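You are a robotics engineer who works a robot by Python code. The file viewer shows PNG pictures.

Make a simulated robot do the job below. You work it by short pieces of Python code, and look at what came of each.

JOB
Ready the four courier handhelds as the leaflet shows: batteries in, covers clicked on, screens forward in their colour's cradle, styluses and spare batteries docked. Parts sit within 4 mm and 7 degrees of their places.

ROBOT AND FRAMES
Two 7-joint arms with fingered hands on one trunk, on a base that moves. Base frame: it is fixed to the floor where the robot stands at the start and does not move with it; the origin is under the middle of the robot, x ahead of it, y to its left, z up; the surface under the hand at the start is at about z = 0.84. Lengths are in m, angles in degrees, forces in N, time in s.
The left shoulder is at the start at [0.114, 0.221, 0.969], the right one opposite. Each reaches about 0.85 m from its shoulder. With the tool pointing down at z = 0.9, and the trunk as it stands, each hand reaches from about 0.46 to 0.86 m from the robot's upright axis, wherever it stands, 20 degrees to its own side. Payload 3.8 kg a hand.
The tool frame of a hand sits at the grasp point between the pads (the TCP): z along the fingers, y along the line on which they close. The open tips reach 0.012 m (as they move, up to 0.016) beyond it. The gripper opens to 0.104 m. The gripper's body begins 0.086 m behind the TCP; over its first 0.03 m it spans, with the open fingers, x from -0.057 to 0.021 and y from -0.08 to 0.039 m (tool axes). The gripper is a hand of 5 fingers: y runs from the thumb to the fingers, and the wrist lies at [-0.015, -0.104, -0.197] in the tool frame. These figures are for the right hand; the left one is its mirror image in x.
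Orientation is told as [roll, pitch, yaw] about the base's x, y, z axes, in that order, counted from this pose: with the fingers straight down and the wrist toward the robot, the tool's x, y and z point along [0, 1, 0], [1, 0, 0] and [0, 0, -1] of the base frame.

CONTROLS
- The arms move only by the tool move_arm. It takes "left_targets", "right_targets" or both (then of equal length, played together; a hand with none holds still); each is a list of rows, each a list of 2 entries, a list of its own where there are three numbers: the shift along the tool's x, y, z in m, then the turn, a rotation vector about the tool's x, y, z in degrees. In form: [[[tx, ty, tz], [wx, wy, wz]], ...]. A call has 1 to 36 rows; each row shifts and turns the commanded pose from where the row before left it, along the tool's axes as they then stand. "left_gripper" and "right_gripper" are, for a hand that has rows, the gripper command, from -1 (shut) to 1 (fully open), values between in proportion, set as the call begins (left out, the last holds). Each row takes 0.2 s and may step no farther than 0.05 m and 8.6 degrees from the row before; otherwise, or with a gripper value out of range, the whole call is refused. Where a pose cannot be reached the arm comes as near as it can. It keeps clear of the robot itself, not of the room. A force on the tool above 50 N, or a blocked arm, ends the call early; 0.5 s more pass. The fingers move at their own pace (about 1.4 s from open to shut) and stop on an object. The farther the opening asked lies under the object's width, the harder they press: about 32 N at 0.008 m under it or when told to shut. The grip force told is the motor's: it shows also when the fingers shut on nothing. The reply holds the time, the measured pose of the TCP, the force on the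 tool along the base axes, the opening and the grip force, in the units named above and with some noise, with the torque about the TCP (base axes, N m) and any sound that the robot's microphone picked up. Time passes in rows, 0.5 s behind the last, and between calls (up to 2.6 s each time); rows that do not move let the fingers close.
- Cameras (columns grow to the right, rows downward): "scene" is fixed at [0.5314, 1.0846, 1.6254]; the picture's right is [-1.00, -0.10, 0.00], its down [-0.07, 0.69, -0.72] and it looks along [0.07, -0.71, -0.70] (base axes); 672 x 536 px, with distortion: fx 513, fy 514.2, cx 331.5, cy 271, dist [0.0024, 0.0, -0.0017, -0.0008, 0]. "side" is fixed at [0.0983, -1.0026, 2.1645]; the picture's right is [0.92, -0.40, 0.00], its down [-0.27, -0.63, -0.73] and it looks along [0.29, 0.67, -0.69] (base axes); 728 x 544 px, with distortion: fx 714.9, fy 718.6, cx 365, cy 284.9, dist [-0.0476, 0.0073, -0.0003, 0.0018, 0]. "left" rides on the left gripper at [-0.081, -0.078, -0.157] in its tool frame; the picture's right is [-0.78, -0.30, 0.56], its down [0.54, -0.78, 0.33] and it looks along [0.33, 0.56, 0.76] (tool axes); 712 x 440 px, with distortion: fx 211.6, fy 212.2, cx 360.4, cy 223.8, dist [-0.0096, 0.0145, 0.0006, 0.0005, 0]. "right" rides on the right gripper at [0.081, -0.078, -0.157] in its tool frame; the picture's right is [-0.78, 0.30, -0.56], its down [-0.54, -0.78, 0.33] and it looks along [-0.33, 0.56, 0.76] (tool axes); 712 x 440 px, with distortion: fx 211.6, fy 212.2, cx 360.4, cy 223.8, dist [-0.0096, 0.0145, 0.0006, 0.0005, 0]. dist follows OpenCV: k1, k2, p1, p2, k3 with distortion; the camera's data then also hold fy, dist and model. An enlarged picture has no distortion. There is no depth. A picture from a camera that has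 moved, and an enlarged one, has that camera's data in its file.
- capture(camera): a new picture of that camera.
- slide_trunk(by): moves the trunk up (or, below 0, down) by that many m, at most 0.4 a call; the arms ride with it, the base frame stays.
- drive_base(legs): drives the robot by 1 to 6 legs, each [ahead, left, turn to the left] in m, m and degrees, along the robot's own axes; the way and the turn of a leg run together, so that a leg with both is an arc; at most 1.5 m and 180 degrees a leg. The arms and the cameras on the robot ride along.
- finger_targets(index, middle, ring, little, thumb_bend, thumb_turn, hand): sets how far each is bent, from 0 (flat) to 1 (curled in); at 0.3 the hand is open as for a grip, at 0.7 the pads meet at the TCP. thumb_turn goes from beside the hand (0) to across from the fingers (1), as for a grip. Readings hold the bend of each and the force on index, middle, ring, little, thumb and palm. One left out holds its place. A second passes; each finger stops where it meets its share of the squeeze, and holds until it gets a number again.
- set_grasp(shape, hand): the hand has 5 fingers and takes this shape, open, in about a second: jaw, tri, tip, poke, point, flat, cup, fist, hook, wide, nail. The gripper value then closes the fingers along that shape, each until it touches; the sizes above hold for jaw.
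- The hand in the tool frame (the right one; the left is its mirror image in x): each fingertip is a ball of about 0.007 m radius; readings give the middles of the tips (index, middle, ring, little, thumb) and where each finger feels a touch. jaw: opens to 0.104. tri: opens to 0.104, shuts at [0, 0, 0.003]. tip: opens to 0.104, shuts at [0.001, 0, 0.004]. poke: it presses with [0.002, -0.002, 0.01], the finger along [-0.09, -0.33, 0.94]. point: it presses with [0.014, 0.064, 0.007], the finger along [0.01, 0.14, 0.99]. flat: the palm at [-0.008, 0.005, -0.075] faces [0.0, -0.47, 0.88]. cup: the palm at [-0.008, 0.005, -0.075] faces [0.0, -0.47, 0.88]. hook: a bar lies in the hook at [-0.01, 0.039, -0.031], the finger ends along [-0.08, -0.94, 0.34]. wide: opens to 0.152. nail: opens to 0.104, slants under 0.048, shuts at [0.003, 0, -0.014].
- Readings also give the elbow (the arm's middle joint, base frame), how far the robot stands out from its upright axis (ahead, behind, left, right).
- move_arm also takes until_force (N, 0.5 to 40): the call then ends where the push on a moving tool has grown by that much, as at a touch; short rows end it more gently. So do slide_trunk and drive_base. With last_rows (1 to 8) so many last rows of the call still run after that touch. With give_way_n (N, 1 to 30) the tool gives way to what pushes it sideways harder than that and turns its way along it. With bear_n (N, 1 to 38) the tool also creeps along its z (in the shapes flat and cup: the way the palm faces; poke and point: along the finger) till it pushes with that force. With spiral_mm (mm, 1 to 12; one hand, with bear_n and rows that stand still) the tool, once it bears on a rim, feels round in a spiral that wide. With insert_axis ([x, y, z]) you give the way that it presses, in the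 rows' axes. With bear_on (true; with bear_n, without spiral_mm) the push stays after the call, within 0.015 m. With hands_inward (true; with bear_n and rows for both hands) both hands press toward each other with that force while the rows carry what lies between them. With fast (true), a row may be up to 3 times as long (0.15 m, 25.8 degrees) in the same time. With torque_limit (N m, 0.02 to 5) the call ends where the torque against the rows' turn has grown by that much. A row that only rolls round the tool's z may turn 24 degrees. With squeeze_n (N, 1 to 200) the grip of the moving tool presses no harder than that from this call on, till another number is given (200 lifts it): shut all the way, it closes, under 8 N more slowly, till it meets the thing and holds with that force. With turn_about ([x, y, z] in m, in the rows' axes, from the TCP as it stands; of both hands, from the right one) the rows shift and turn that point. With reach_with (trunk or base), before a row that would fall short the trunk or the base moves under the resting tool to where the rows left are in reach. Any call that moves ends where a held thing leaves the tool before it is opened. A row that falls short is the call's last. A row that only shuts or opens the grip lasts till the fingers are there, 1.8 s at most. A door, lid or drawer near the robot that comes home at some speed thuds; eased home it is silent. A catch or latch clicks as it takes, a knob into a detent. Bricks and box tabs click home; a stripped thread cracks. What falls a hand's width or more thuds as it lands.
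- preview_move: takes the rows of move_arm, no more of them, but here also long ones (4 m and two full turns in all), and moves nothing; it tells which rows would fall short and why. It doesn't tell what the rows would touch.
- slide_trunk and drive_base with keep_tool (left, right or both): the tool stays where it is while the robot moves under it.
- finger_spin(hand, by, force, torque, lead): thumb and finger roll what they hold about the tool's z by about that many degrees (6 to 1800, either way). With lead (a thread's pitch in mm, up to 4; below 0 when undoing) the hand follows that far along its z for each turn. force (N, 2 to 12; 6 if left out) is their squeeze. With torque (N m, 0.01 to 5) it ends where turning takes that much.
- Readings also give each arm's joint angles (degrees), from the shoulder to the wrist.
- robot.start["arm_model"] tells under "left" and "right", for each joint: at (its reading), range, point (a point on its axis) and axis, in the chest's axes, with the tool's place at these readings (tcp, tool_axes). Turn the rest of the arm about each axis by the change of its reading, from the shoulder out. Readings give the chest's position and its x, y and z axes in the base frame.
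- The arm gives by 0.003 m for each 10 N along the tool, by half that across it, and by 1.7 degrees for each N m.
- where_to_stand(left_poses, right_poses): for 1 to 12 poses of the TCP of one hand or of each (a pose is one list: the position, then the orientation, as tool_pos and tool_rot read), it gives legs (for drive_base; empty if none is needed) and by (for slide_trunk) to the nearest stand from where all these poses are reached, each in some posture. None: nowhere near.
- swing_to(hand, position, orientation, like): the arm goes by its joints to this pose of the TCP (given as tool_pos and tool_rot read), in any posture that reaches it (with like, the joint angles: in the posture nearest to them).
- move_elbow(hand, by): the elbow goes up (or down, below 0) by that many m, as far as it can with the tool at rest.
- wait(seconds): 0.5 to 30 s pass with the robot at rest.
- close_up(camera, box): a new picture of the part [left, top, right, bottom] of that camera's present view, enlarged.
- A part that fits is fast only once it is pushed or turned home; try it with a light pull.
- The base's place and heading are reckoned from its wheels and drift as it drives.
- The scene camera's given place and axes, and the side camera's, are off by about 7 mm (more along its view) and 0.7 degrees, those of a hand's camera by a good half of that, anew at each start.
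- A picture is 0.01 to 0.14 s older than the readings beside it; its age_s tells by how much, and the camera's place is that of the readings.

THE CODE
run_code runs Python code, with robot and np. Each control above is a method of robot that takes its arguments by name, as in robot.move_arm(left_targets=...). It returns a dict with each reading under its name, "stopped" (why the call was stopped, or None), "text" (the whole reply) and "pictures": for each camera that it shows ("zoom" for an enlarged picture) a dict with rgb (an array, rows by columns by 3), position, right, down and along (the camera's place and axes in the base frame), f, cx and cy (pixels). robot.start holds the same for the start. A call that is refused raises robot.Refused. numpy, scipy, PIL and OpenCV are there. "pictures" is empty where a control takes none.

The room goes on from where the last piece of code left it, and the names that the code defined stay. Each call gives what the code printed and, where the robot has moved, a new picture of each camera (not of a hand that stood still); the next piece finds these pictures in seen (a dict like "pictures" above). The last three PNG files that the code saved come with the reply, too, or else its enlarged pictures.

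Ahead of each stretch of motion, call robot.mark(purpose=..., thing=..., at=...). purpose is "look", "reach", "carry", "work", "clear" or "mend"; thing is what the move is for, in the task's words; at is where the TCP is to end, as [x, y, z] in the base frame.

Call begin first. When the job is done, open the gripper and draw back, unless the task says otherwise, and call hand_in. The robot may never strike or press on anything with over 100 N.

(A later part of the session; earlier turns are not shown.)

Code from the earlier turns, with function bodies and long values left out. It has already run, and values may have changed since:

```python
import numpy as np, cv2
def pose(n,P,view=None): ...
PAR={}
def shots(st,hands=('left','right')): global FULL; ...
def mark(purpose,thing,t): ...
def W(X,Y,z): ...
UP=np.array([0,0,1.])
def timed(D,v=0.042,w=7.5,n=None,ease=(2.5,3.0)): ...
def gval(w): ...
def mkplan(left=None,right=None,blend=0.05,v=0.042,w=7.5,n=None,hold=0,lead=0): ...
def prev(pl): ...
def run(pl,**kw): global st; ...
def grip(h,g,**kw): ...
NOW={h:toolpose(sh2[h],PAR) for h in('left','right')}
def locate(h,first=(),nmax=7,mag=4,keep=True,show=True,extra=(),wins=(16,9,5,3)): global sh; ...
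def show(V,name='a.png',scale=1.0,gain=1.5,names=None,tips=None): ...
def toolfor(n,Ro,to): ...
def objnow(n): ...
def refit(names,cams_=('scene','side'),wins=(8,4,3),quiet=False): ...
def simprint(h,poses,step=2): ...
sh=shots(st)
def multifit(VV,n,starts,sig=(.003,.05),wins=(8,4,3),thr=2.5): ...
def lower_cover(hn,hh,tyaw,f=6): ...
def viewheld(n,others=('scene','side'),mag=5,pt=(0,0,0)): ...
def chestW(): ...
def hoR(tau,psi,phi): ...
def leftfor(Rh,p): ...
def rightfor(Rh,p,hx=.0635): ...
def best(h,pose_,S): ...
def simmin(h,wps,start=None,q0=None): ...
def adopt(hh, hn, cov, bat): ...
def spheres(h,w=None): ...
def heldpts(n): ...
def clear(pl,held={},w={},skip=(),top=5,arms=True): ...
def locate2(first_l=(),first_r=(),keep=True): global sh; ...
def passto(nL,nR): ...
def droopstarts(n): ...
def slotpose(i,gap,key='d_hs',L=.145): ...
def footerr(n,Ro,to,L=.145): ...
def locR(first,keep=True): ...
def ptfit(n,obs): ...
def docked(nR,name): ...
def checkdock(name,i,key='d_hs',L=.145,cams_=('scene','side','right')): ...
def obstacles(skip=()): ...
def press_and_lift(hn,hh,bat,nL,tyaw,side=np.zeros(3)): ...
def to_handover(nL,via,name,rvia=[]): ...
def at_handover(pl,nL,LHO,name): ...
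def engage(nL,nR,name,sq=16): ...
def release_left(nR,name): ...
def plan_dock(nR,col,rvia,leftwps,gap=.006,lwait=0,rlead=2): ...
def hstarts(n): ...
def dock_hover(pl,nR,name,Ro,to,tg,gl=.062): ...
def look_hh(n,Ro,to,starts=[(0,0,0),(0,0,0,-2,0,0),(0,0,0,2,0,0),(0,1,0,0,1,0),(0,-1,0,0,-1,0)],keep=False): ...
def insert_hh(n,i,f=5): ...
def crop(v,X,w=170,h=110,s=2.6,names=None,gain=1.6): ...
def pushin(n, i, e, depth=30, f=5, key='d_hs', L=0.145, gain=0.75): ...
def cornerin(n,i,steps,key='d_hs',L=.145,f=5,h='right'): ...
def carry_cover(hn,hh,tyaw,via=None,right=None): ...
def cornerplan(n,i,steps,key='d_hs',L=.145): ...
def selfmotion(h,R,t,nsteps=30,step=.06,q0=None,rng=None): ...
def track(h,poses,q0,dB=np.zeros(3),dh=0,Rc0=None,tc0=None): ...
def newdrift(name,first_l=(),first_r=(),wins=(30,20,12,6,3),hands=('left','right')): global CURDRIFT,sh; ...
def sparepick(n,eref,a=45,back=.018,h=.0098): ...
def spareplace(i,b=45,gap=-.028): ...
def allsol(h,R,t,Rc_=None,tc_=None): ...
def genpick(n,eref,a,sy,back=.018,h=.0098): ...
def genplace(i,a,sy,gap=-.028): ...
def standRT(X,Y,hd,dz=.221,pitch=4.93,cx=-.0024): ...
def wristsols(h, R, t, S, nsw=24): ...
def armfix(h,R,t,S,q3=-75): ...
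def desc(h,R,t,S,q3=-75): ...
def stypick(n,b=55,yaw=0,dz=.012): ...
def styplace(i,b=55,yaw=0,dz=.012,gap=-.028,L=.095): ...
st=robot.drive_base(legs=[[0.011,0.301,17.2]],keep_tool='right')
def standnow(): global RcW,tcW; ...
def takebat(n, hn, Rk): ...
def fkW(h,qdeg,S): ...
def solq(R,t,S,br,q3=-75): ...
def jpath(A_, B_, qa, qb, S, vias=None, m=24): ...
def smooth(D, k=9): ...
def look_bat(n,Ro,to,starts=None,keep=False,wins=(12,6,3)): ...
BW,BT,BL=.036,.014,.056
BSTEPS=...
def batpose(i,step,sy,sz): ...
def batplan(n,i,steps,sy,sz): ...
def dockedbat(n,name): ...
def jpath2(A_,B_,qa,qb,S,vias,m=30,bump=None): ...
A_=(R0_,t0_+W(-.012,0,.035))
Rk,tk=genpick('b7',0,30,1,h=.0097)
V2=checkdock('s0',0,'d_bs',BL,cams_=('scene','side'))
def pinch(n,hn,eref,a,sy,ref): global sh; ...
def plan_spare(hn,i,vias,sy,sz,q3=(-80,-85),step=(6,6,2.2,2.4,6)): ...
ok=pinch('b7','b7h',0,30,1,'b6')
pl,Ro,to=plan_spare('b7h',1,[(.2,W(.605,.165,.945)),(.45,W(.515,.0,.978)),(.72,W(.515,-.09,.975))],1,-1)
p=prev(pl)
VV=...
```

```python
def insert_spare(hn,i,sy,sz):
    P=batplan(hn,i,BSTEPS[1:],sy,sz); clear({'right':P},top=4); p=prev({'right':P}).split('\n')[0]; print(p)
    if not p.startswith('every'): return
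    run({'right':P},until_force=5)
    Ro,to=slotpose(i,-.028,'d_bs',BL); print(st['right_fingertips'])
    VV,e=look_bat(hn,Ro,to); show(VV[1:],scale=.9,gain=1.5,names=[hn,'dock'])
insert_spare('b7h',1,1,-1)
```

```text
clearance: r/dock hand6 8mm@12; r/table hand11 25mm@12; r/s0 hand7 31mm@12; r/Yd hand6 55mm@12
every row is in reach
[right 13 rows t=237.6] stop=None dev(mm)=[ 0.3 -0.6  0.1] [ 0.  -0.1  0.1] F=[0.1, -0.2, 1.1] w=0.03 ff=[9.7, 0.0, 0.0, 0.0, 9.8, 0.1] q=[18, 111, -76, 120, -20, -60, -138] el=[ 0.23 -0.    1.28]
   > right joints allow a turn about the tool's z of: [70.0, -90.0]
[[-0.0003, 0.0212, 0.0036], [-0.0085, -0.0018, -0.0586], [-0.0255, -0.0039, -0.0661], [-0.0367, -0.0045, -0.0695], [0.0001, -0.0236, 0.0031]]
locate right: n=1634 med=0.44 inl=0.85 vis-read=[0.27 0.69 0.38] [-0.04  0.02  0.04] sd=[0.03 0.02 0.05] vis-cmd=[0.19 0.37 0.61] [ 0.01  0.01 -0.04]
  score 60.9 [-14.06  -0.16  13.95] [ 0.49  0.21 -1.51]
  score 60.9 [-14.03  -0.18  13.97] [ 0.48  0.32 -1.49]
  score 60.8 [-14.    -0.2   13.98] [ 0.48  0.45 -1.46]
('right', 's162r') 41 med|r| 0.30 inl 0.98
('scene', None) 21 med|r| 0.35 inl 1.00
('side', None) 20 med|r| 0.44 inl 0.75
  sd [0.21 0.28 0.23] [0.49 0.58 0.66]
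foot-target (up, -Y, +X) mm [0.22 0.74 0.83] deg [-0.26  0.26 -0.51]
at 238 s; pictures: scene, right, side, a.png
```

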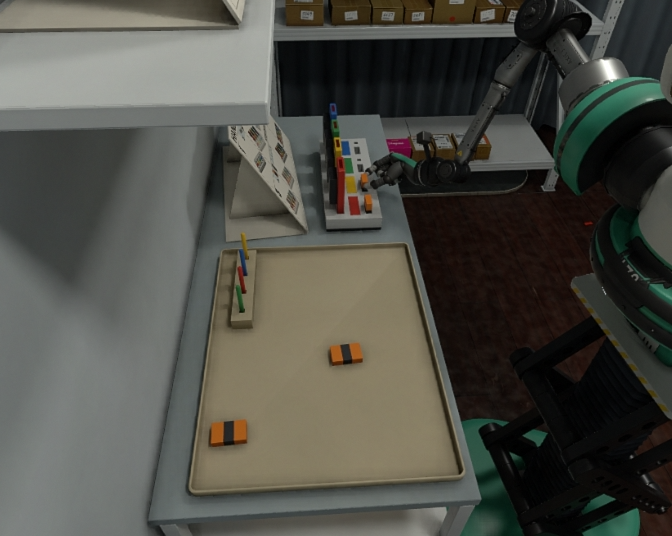

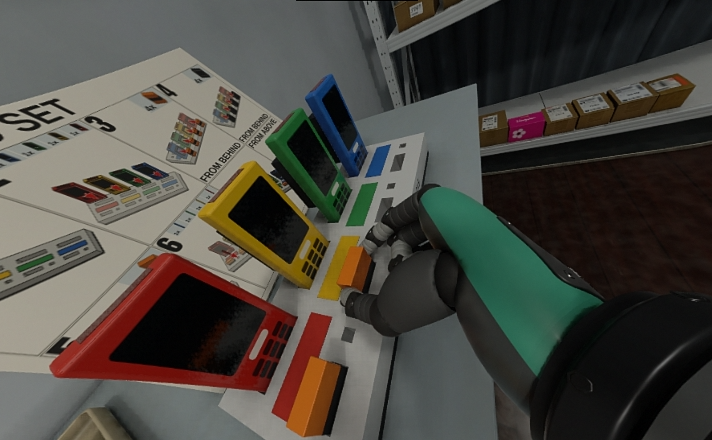

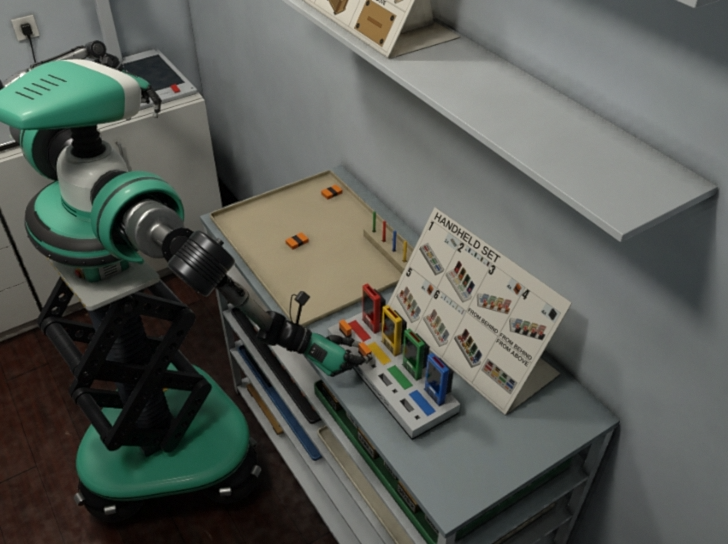

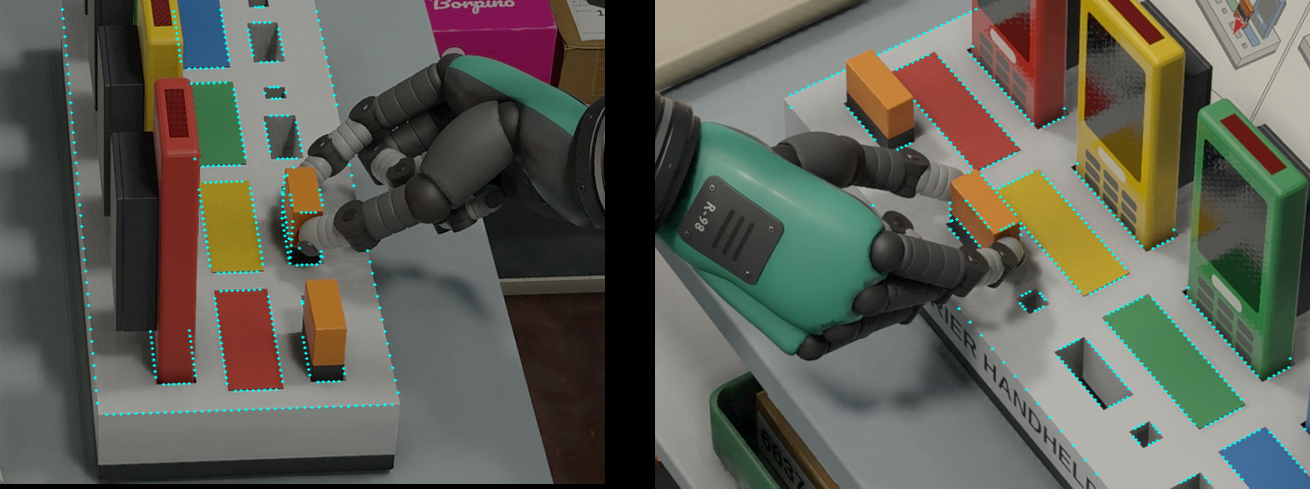

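```python
dockedbat('b7h','s1')
def plan_to_spare(n,vias,a=30):
    S=standnow(); R0_,t0_=NOW['right']; Rk,tk=genpick(n,0,a,1,h=.0097); B_=(Rk,tk+.026*UP-Rk[:,2]*.006); A_=(R0_,t0_+W(-.012,0,.038))
    qa=solq(*A_,S,'B',st['right_joint angles'][2]); qb=solq(*B_,S,'B',-75)
    J,Qs=jpath2(A_,B_,qa,qb,S,vias); print(np.round(qa),np.round(qb),'max j4',Qs[:,3].max())
    D_=smooth([NOW['right']]+J,k=6); pl={'right':timed(D_,v=.04,w=8.2)+[B_]}
    clear(pl,w={'right':.05},top=7); simprint('right',pl['right'],4); p=prev(pl).split('\n')[0]; print(len(pl['right']),p); return pl,tk,p.startswith('every')
pl,tk,ok=plan_to_spare('b6',[(.3,W(.525,-.07,.975)),(.55,W(.53,.03,.975)),(.8,W(.575,.23,.945))])
```

```text
[  19.  120.  -76.  126.  -19.  -58. -137.] [ 59.  67. -75. 120.  70. -35. -45.] max j4 145.20366822361797
clearance: r/s1 hand6 6mm@0; r/dock hand0 21mm@0; r/b6 hand0 22mm@25; r/s0 hand1 22mm@13; r/table hand6 33mm@26; r/Rd hand6 55mm@14; r/rimR hand2 56mm@15
0 [  16  114  -75  122  -19  -59 -137] err 0.0000 mg 22 el [ 0.22 -0.01  1.3 ] wr [0.36 0.03 1.  ]
4 [  18  124  -71  130   -5  -55 -117] err 0.0000 mg 14 el [0.21 0.01 1.34] wr [0.36 0.04 1.05]
8 [  26  126  -70  134    9  -49 -100] err 0.0000 mg 10 el [0.18 0.01 1.35] wr [0.37 0.06 1.08]
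12 [ 36 126 -70 141  24 -44 -85] err 0.0000 mg 3 el [0.16 0.01 1.34] wr [0.38 0.1  1.11]
16 [ 44 117 -66 144  40 -39 -72] err 0.0052 mg 0 el [ 0.17 -0.01  1.29] wr [0.4  0.15 1.13]
20 [ 46  96 -61 139  54 -38 -60] err 0.0000 mg 5 el [ 0.24 -0.02  1.22] wr [0.45 0.21 1.12]
24 [ 46  70 -60 124  67 -40 -50] err 0.0000 mg 20 el [0.32 0.02 1.12] wr [0.51 0.28 1.08]
27 [ 46  65 -60 120  69 -40 -48] err 0.0000 mg 24 el [0.34 0.03 1.1 ] wr [0.53 0.3  1.07]
28 right hand would fall short: row 15, 16 (row 15: joint 4 at its end (1 is at the shoulder); short by 0.01 m and 3.0 degrees; another posture of the arm reaches the last pose; with reach_with the robot looks for a place from which the rows are in reach)
at 238 s; pictures: scene, side
```

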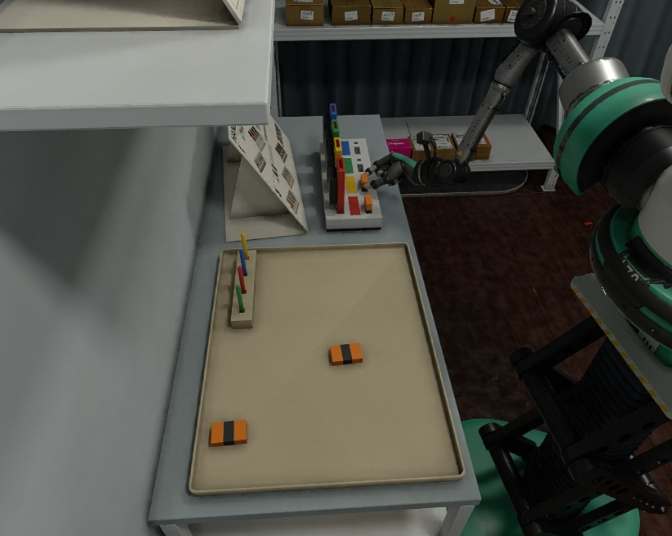

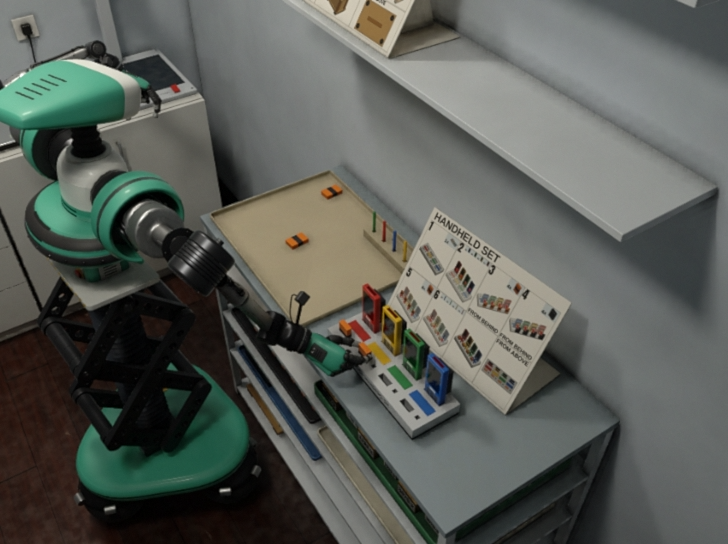

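```python
pl,tk,ok=plan_to_spare('b6',[(.3,W(.53,-.075,.975)),(.58,W(.545,.015,.975)),(.82,W(.605,.225,.945))])
def go_to_spare(n,pl,tk,prevname,i):
    mark('clear','spare battery',NOW['right'][1]+.038*UP); grip('right',gval(.050))
    mark('reach','spare battery',tk); run(pl)
    V=locate('right',first=[n]); VV=refit([n],('right','scene','side')); V2=checkdock(prevname,i,'d_bs',BL,cams_=('scene','side')); show([VV[0]]+V2,scale=.7,gain=1.5,tips='right')
if ok: go_to_spare('b6',pl,tk,'s1',1)
```

```text
[  19.  120.  -76.  126.  -19.  -58. -137.] [ 59.  67. -75. 120.  70. -35. -45.] max j4 139.96511656185154
clearance: r/s1 hand6 6mm@0; r/s0 hand1 15mm@14; r/dock hand0 21mm@0; r/b6 hand0 22mm@25; r/table hand6 33mm@26; r/Rd hand6 34mm@15; r/Yd hand6 52mm@7
0 [  16  114  -75  122  -19  -59 -137] err 0.0000 mg 22 el [ 0.22 -0.01  1.3 ] wr [0.36 0.03 1.  ]
4 [  19  123  -71  129   -5  -55 -117] err 0.0000 mg 15 el [0.21 0.01 1.34] wr [0.36 0.04 1.05]
8 [ 26 125 -70 133  10 -49 -99] err 0.0000 mg 11 el [0.18 0.01 1.34] wr [0.38 0.06 1.08]
12 [ 36 125 -69 137  25 -44 -84] err 0.0000 mg 7 el [0.16 0.   1.33] wr [0.39 0.09 1.11]
16 [ 45 116 -66 140  39 -40 -70] err 0.0000 mg 4 el [ 0.17 -0.01  1.29] wr [0.42 0.14 1.12]
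20 [ 47  95 -61 135  55 -38 -60] err 0.0000 mg 9 el [ 0.25 -0.02  1.21] wr [0.47 0.2  1.12]
24 [ 47  70 -60 123  67 -40 -50] err 0.0000 mg 21 el [0.32 0.02 1.12] wr [0.52 0.28 1.08]
27 [ 46  65 -60 120  69 -40 -48] err 0.0000 mg 24 el [0.34 0.03 1.1 ] wr [0.53 0.3  1.07]
28 every row is in reach
[right 1 rows t=239.3] stop=None dev(mm)=[-1.5  0.5 -0.3] [0.2 0.1 0. ] F=[0.0, 0.2, 0.1] w=0.0501 ff=[0.0, 0.1, 0.0, 0.0, 0.0, 0.0] q=[18, 111, -76, 120, -20, -60, -138] el=[ 0.23 -0.    1.28]
   > right joints allow a turn about the tool's z of: [70.0, -90.0]
[right 28 rows t=245.1] stop=None dev(mm)=[-1.4 -0.5 -1.6] [-0.2  0.3 -0.1] F=[-0.4, -0.3, 0.7] w=0.0501 ff=[0.1, 0.0, 0.1, 0.0, 0.0, 0.0] q=[57, 67, -72, 120, 70, -36, -45] el=[0.35 0.04 1.12]
   > right joints allow a turn about the tool's z of: [190.0, -210.0]
locate right: n=155 med=0.16 inl=0.83 vis-read=[1.23 0.36 0.19] [0.03 0.09 0.04] sd=[0.4  0.36 0.37] vis-cmd=[-0.25  0.03 -1.66] [-0.22  0.34 -0.12]
refit b6 change (mm, mrad) [ 0.01 -0.03 -0.82] sd [0.07 0.09 4.76]
  score 51.6 [548.49  16.01 880.3 ] [-0.67 -0.03  0.24]
  score 51.6 [548.56  16.02 880.31] [-0.66  0.24  0.25]
  score 51.5 [548.45  15.99 880.3 ] [-0.67 -0.16  0.21]
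('scene', None) 32 med|r| 0.41 inl 1.00
('side', None) 35 med|r| 0.22 inl 0.94
  sd [0.23 0.44 0.25] [0.53 0.76 1.06]
s1 off its place (up,-Y,+X) mm [-0.16 -0.17  0.62] deg [-0.93  0.24 -0.27]
at 245 s; pictures: scene, right, side, a.png
```

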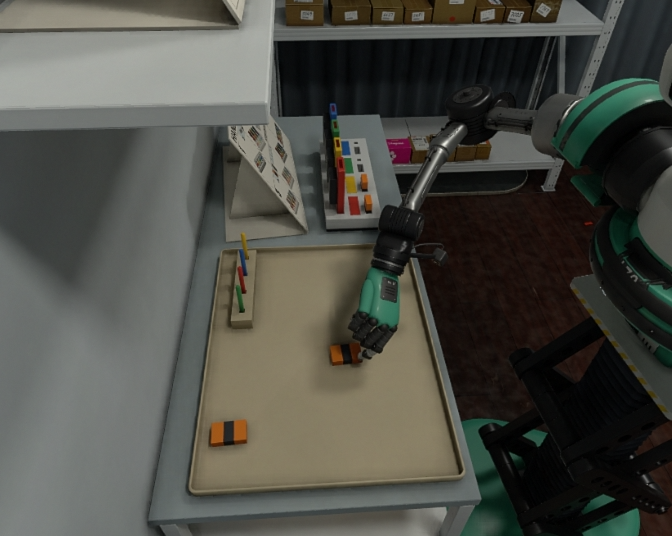

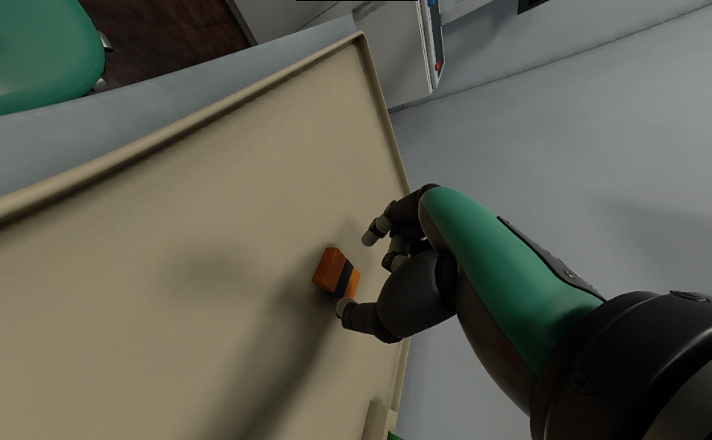

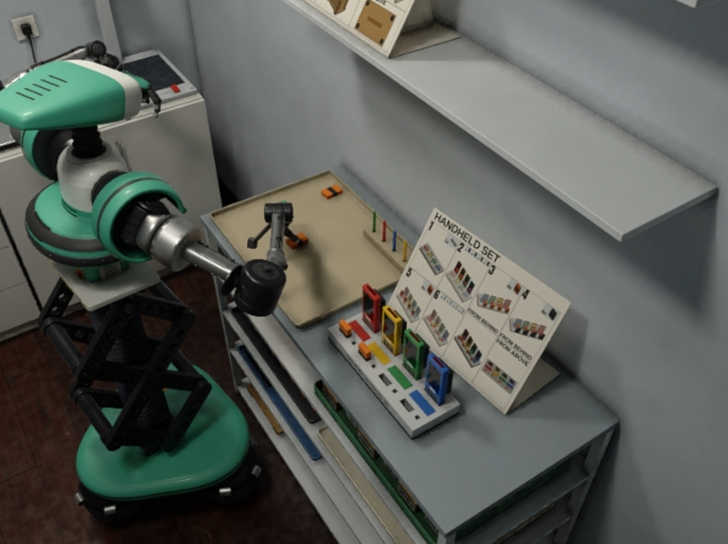

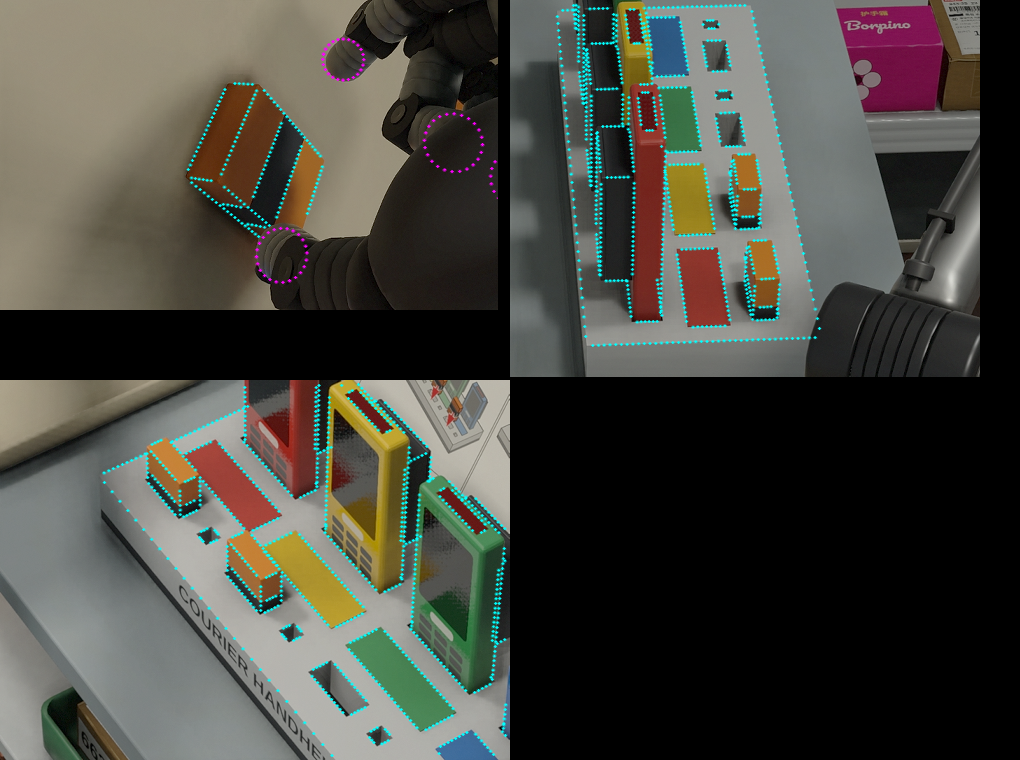

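```python
ok=pinch('b6','b6h',0,30,1,'b1')
if ok: pl,Ro,to=plan_spare('b6h',2,[(.15,W(.585,.235,.945)),(.38,W(.52,-.01,.98)),(.68,W(.515,-.15,.98))],1,-1)
```

```text
[right 6 rows t=246.4] stop=None dev(mm)=[0.8 0.8 0.1] [ 0.3 -0.3  0.1] F=[-0.8, 0.4, -0.3] w=0.0501 ff=[0.1, 0.0, 0.0, 0.1, 0.1, 0.0] q=[54, 65, -73, 117, 67, -32, -46] el=[0.35 0.05 1.11]
   > right joints allow a turn about the tool's z of: [160.0, -210.0]
locate right: n=66 med=0.19 inl=0.74 vis-read=[ 0.14 -0.01  0.63] [0.03 0.05 0.03] sd=[0.61 0.54 0.41] vis-cmd=[ 0.01 -0.14  0.42] [ 0.3  -0.27  0.06]
tips in battery [[ 18.1 -32.9   2.4]
 [ 17.6  33.5   3.2]]
[right 1 rows t=247.7] stop=None dev(mm)=[ 1.1  1.  -0.4] [-0.  -0.1  0.1] F=[-0.4, 0.6, -0.5] w=0.0331 ff=[7.0, 0.0, 0.0, 0.1, 6.9, 0.1] q=[54, 65, -73, 117, 67, -32, -46] el=[0.35 0.04 1.11]
   > right joints allow a turn about the tool's z of: [160.0, -210.0]
[[-0.0005, 0.0212, 0.0042], [-0.0091, -0.0042, -0.05], [-0.0252, -0.0068, -0.0572], [-0.036, -0.0088, -0.063], [-0.0004, -0.0254, 0.0027]]
  score 98.4 [-13.54  -0.56  14.72] [ 0.2  -0.09 -0.73]
  score 98.3 [-13.54  -0.55  14.72] [ 0.21 -0.1  -0.67]
  score 96.6 [-13.54  -0.55  14.72] [ 0.23 -0.1  -0.63]
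('right', 's168r') 63 med|r| 0.48 inl 0.71
('scene', None) 52 med|r| 0.22 inl 0.96
('side', None) 30 med|r| 0.40 inl 0.90
  sd [0.08 0.09 0.1 ] [0.5  0.31 0.28]
[ 64.  68. -80. 120.  71. -33. -44.] [  28.  120.  -85.  110.  -33.  -41. -119.]
max j4 143.32154255722514
clearance: r/dock held 6mm@28; r/table held 13mm@0; r/Rd held 26mm@11; r/s0 hand1 33mm@11; r/Yd held 44mm@14; r/s1 held 44mm@17; r/Gd held 45mm@21
0 [ 54  66 -72 118  68 -34 -46] err 0.0000 mg 26 el [0.35 0.03 1.11] wr [0.53 0.29 1.05]
4 [ 55  90 -69 135  60 -34 -52] err 0.0000 mg 9 el [ 0.26 -0.02  1.19] wr [0.47 0.22 1.11]
8 [ 52 116 -72 143  44 -32 -56] err 0.0000 mg 1 el [ 0.17 -0.02  1.28] wr [0.41 0.15 1.13]
12 [ 48 129 -78 140  29 -34 -67] err 0.0000 mg 4 el [0.12 0.01 1.32] wr [0.37 0.08 1.12]
16 [ 40 129 -80 130  12 -37 -81] err 0.0000 mg 14 el [0.14 0.01 1.34] wr [0.36 0.02 1.1 ]
20 [ 31 126 -81 121  -5 -39 -93] err 0.0000 mg 21 el [0.17 0.01 1.34] wr [ 0.36 -0.02  1.07]
24 [  21  123  -79  114  -23  -42 -104] err 0.0000 mg 24 el [0.2  0.   1.33] wr [ 0.35 -0.05  1.04]
28 [  13  118  -77  108  -34  -46 -110] err 0.0000 mg 29 el [ 0.22 -0.    1.31] wr [ 0.35 -0.07  1.01]
30 [  11  118  -76  108  -34  -47 -109] err 0.0000 mg 29 el [ 0.23 -0.    1.31] wr [ 0.35 -0.07  1.01]
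31 every row is in reach
at 248 s; pictures: scene, right, side, a.png
```

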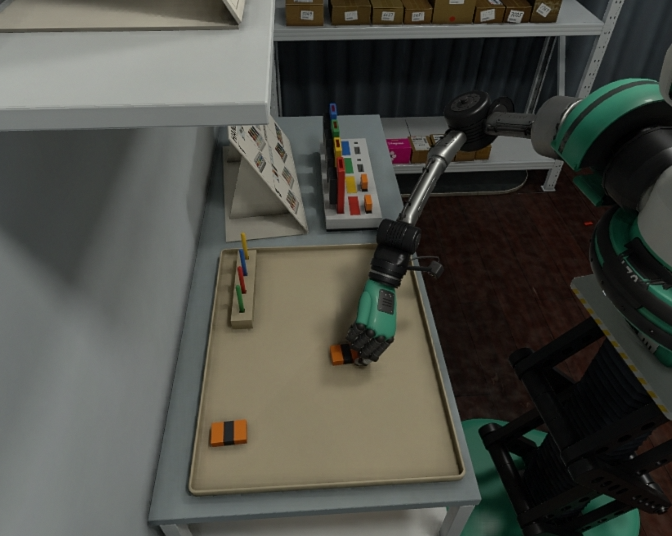

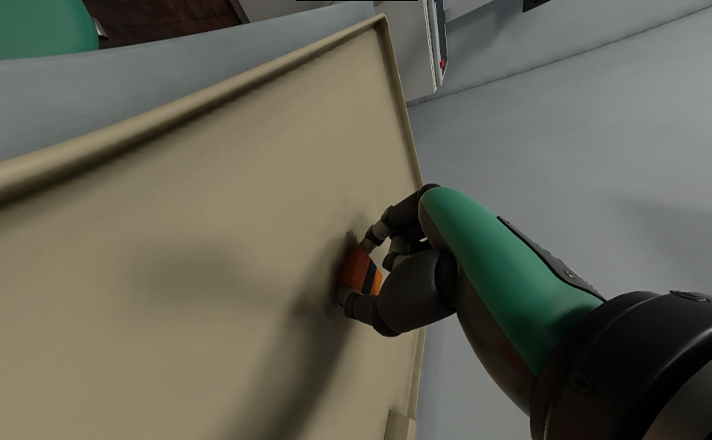

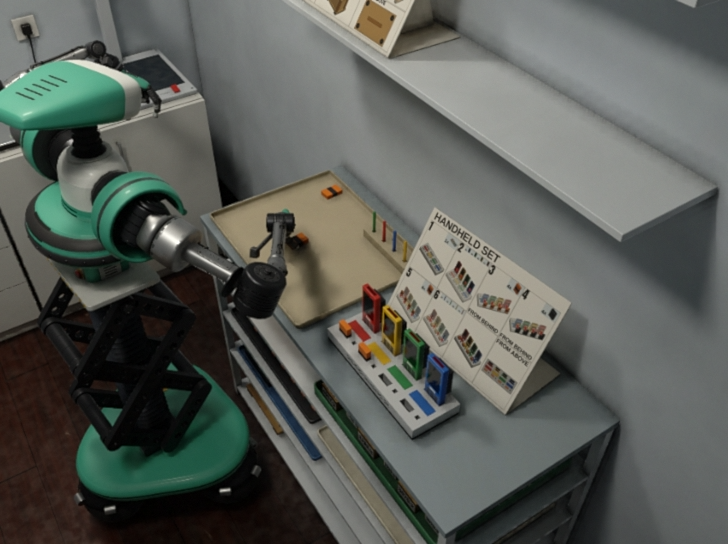

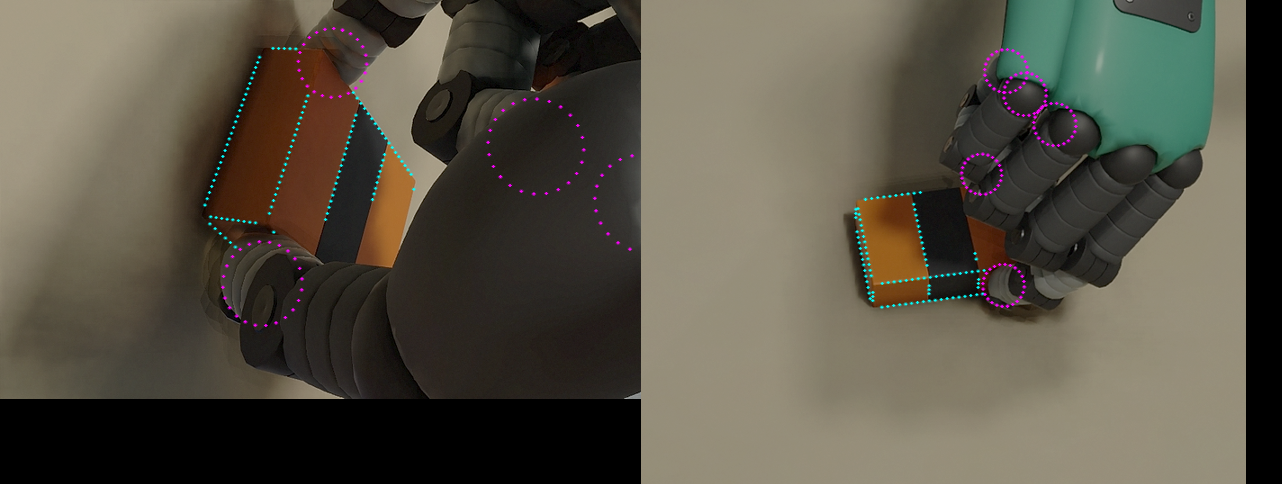

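```python
mark('carry','spare battery',pl['right'][-1][1]-.034*UP); run(pl); print(st['right_fingertips'])
VV,e=look_bat('b6h',Ro,to,keep=True); show(VV,scale=.7,gain=1.5,names=['b6h','dock'])
```

```text
[right 31 rows t=254.1] stop=None dev(mm)=[-1.1  0.6  1.3] [-0.  0.  0.] F=[0.0, -0.4, -0.9] w=0.0311 ff=[9.4, 0.0, 0.0, 0.1, 9.4, 0.0] q=[24, 117, -84, 109, -34, -44, -116] el=[0.21 0.   1.3 ]
   > right joints allow a turn about the tool's z of: [360.0, -130.0]
[[-0.0005, 0.0212, 0.0042], [-0.0068, -0.0014, -0.0597], [-0.025, -0.0035, -0.0661], [-0.0366, -0.0053, -0.0708], [0.0, -0.0238, 0.0035]]
locate right: n=1084 med=0.57 inl=0.86 vis-read=[0.49 0.67 0.55] [-0.08 -0.08  0.02] sd=[0.05 0.04 0.05] vis-cmd=[-0.4   0.78  1.78] [-0.1   0.16 -0.02]
  score 96.9 [-13.49  -0.42  14.89] [-0.86  0.42 -0.49]
  score 96.8 [-13.5   -0.42  14.9 ] [-0.86  0.4  -0.47]
  score 96.7 [-13.51  -0.42  14.9 ] [-0.85  0.37 -0.47]
('right', 's170r') 50 med|r| 0.31 inl 0.98
('scene', None) 38 med|r| 0.36 inl 0.95
('side', None) 33 med|r| 0.49 inl 1.00
  sd [0.14 0.14 0.15] [0.35 0.26 0.36]
foot-target (up, -Y, +X) mm [ 1.63 -0.92  0.2 ] deg [-1.1   0.34  0.16]
at 254 s; pictures: scene, right, side, a.png
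```

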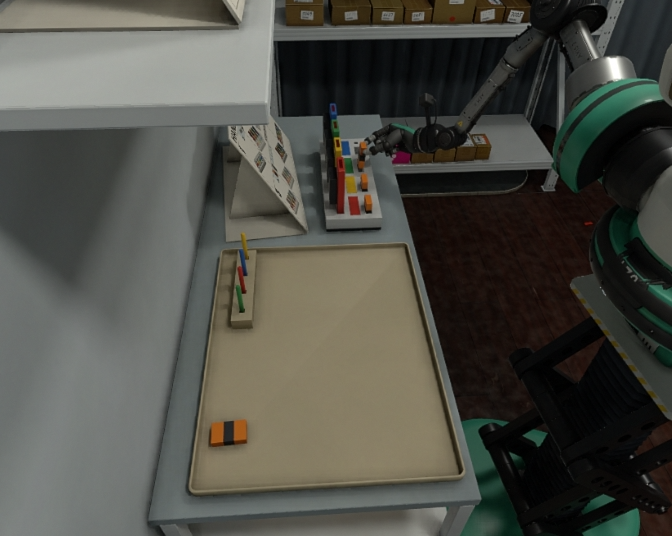

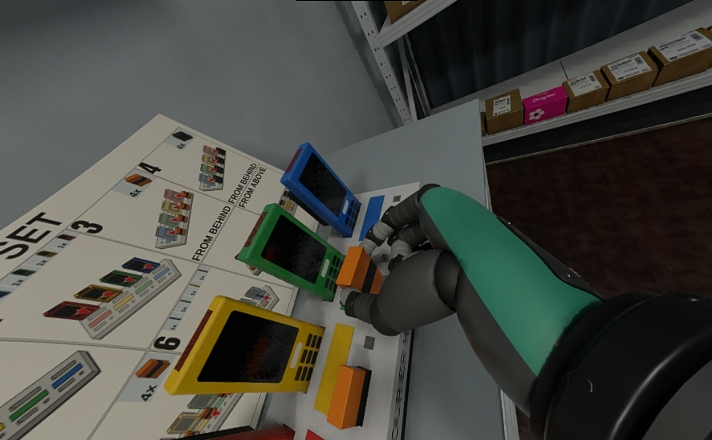

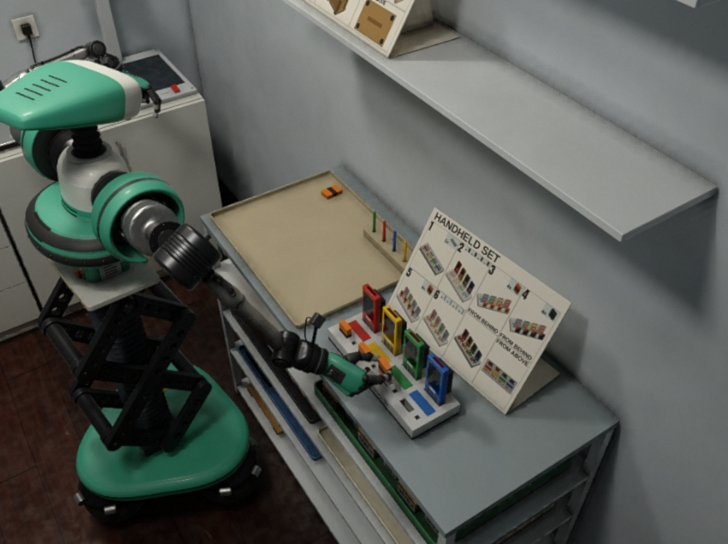

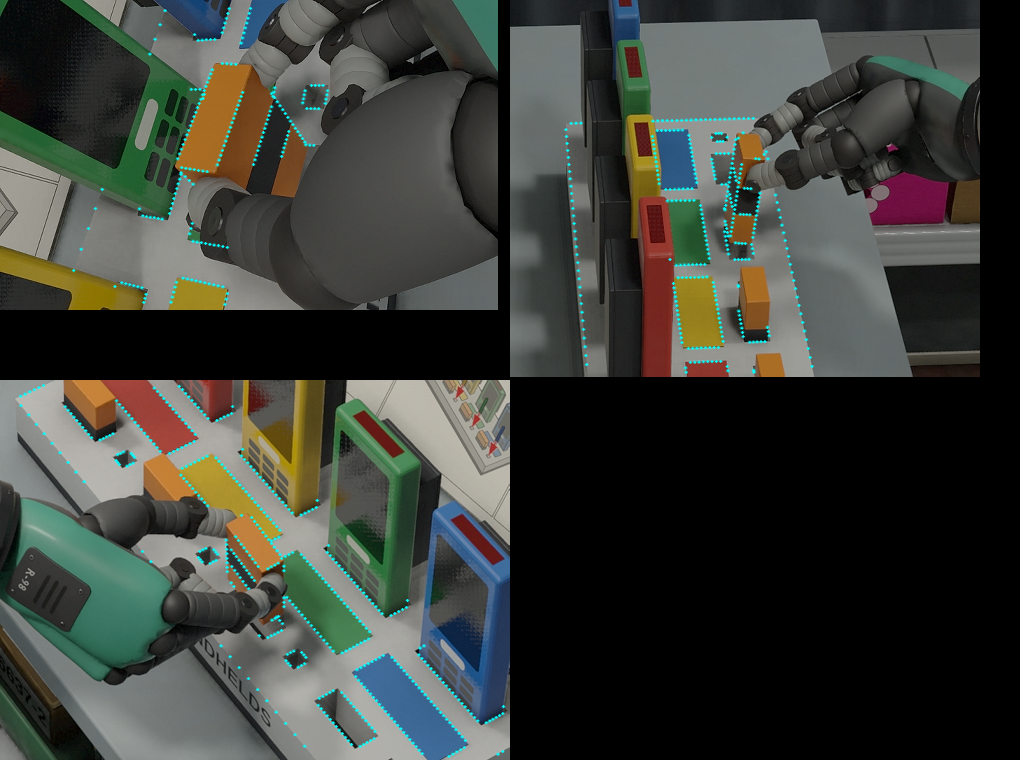

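```python
insert_spare('b6h',2,1,-1)
R,t=objnow('b6h'); Ro,to=slotpose(2,-.028,'d_bs',BL)
if np.linalg.norm(t-to)<.002:
    dockedbat('b6h','s2')
    pl,tk,ok=plan_to_spare('b1',[(.25,W(.525,-.13,.98)),(.5,W(.54,.02,.985)),(.76,W(.66,.29,.96))])
```

```text
clearance: r/dock hand0 8mm@12; r/table hand11 25mm@12; r/s1 hand7 32mm@12; r/Gd hand0 55mm@8
every row is in reach
[right 13 rows t=257.1] stop=None dev(mm)=[0.8 0.4 0.8] [-0.2 -0.5 -0.1] F=[-0.1, -0.5, 1.5] w=0.0314 ff=[9.5, 0.0, 0.1, 0.0, 9.5, 0.0] q=[20, 112, -81, 106, -28, -47, -128] el=[ 0.22 -0.01  1.28]
   > right joints allow a turn about the tool's z of: [350.0, -130.0]
[[-0.0005, 0.0212, 0.0042], [-0.0068, -0.0014, -0.0597], [-0.025, -0.0035, -0.0661], [-0.0366, -0.0053, -0.0708], [0.0, -0.0238, 0.0035]]
locate right: n=1229 med=0.61 inl=0.88 vis-read=[ 0.42 -0.02  0.42] [0.   0.02 0.03] sd=[0.03 0.03 0.06] vis-cmd=[ 0.03 -0.01 -0.16] [ 0.03 -0.02 -0.04]
  score 66.3 [-13.26  -0.35  14.61] [-1.    0.14 -0.94]
  score 66.2 [-13.29  -0.34  14.61] [-0.98  0.05 -0.94]
  score 65.8 [-13.32  -0.34  14.59] [-0.98 -0.08 -0.92]
('right', 's172r') 41 med|r| 0.13 inl 1.00
('scene', None) 19 med|r| 0.37 inl 0.84
('side', None) 22 med|r| 0.29 inl 1.00
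  sd [0.2  0.26 0.24] [0.5  0.59 0.63]
foot-target (up, -Y, +X) mm [0.07 0.25 0.98] deg [-0.22  0.2  -0.65]
[  20.  119.  -81.  111.  -29.  -45. -127.] [ 74.  18. -75.  54.  88. -42. -70.] max j4 143.1287778009386
clearance: r/s2 hand6 6mm@0; r/dock hand0 21mm@0; r/b1 hand0 22mm@28; r/s0 hand1 27mm@12; r/s1 hand7 27mm@0; r/table hand6 33mm@29; r/Rd hand6 44mm@13
0 [  18  114  -79  108  -28  -47 -127] err 0.0000 mg 33 el [ 0.22 -0.01  1.29] wr [ 0.36 -0.06  1.  ]
4 [  19  124  -75  119  -12  -46 -112] err 0.0000 mg 23 el [0.2  0.01 1.34] wr [ 0.36 -0.03  1.05]
8 [ 26 129 -72 130   6 -43 -98] err 0.0000 mg 14 el [0.18 0.02 1.36] wr [0.37 0.03 1.09]
12 [ 35 128 -67 141  25 -39 -87] err 0.0000 mg 3 el [0.16 0.01 1.34] wr [0.38 0.1  1.12]
16 [ 38 110 -55 141  44 -38 -82] err 0.0000 mg 3 el [ 0.2  -0.02  1.28] wr [0.43 0.17 1.13]
20 [ 40  76 -46 125  60 -48 -88] err 0.0000 mg 19 el [0.3  0.   1.14] wr [0.52 0.24 1.12]
24 [ 51  42 -49  96  65 -55 -82] err 0.0000 mg 48 el [0.4  0.11 1.05] wr [0.63 0.34 1.1 ]
28 [ 62  14 -50  57  67 -52 -74] err 0.0000 mg 37 el [0.45 0.25 1.06] wr [0.72 0.44 1.07]
30 [ 63  12 -51  54  68 -52 -73] err 0.0000 mg 35 el [0.45 0.26 1.07] wr [0.73 0.44 1.07]
31 every row is in reach
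at 257 s; pictures: scene, right, side, a.png
```

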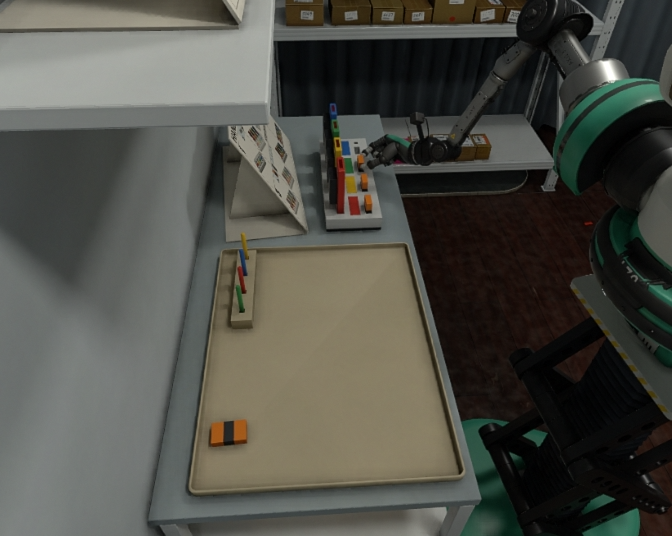

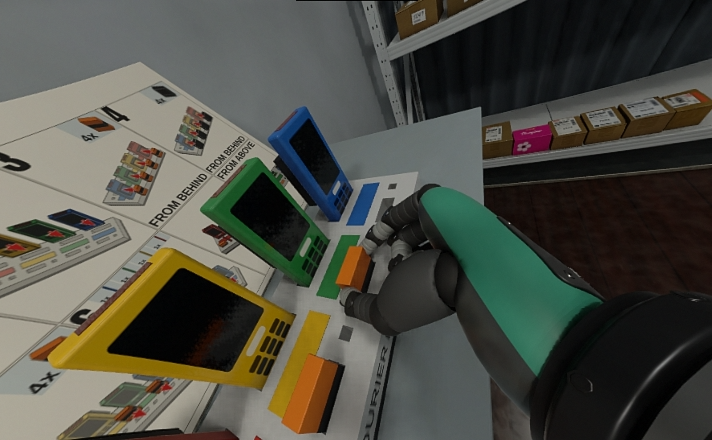

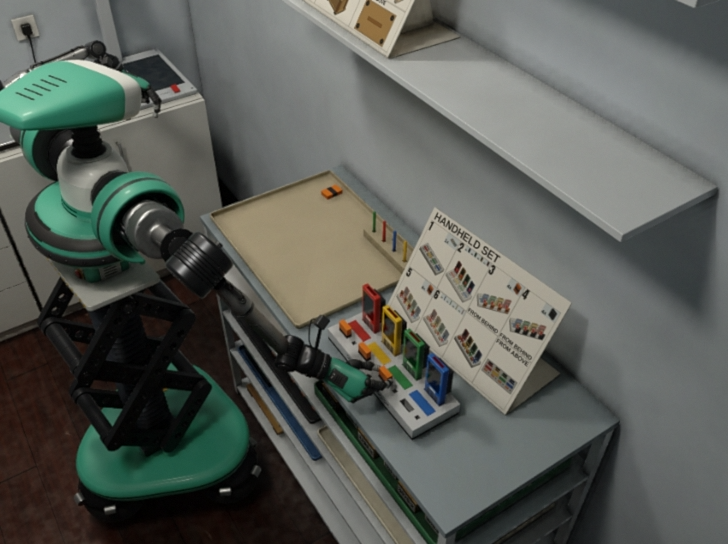

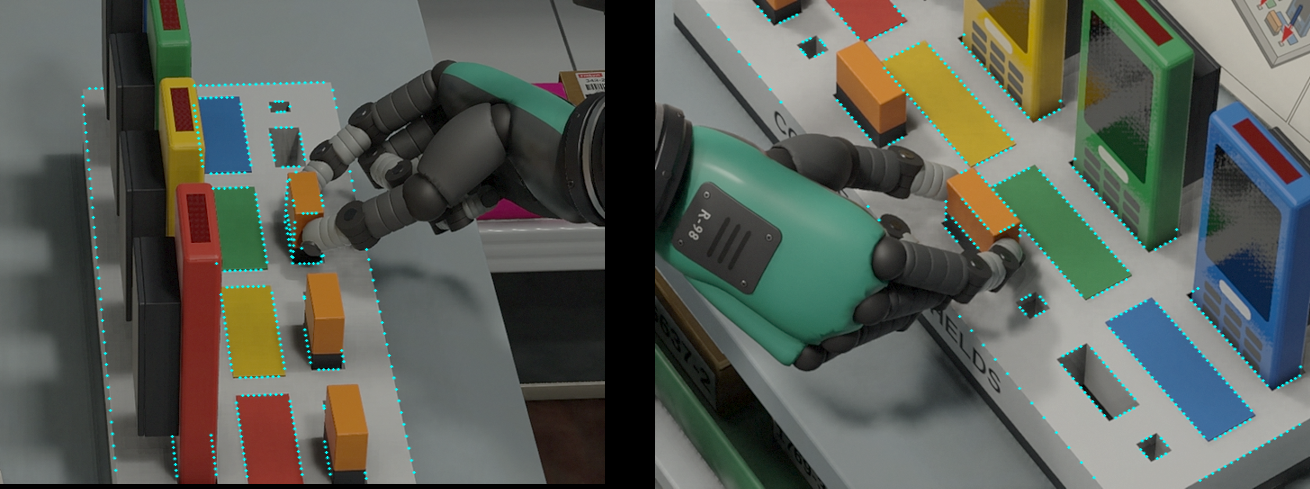

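```python
go_to_spare('b1',pl,tk,'s2',2)
```

```text
[right 1 rows t=258.9] stop=None dev(mm)=[ 0.6 -0.1 -1.3] [0.2 0.3 0. ] F=[-0.3, 0.2, -0.7] w=0.0499 ff=[0.0, 0.1, 0.1, 0.0, 0.0, 0.1] q=[20, 112, -81, 106, -28, -47, -128] el=[ 0.22 -0.01  1.28]
   > right joints allow a turn about the tool's z of: [350.0, -130.0]
[right 31 rows t=265.6] stop=None dev(mm)=[-3.4  0.6 -2. ] [0.2 0.4 0.3] F=[0.8, 0.2, 0.2] w=0.0498 ff=[0.1, 0.1, 0.0, 0.1, 0.1, 0.0] q=[66, 14, -57, 55, 73, -49, -72] el=[0.46 0.27 1.08]
   > right joints allow a turn about the tool's z of: [130.0, -30.0]
locate right: n=84 med=0.25 inl=0.79 vis-read=[ 1.26 -0.17  0.31] [0.03 0.05 0.04] sd=[0.54 0.46 0.49] vis-cmd=[-2.35  0.44 -1.75] [0.24 0.42 0.23]
refit b1 change (mm, mrad) [ 0.03 -0.01 -0.09] sd [0.07 0.09 4.59]
  score 48.9 [562.73 -68.87 880.35] [-0.08 -0.11  0.19]
  score 48.8 [562.65 -68.89 880.34] [-0.05 -0.38  0.19]
  score 48.5 [562.6  -68.89 880.34] [-0.04 -0.55  0.19]
('scene', None) 26 med|r| 0.34 inl 0.92
('side', None) 35 med|r| 0.18 inl 0.94
  sd [0.26 0.43 0.25] [0.58 0.82 1.03]
s2 off its place (up,-Y,+X) mm [-0.11 -0.21  0.71] deg [-0.3   0.09 -0.46]
at 266 s; pictures: scene, right, side, a.png
```

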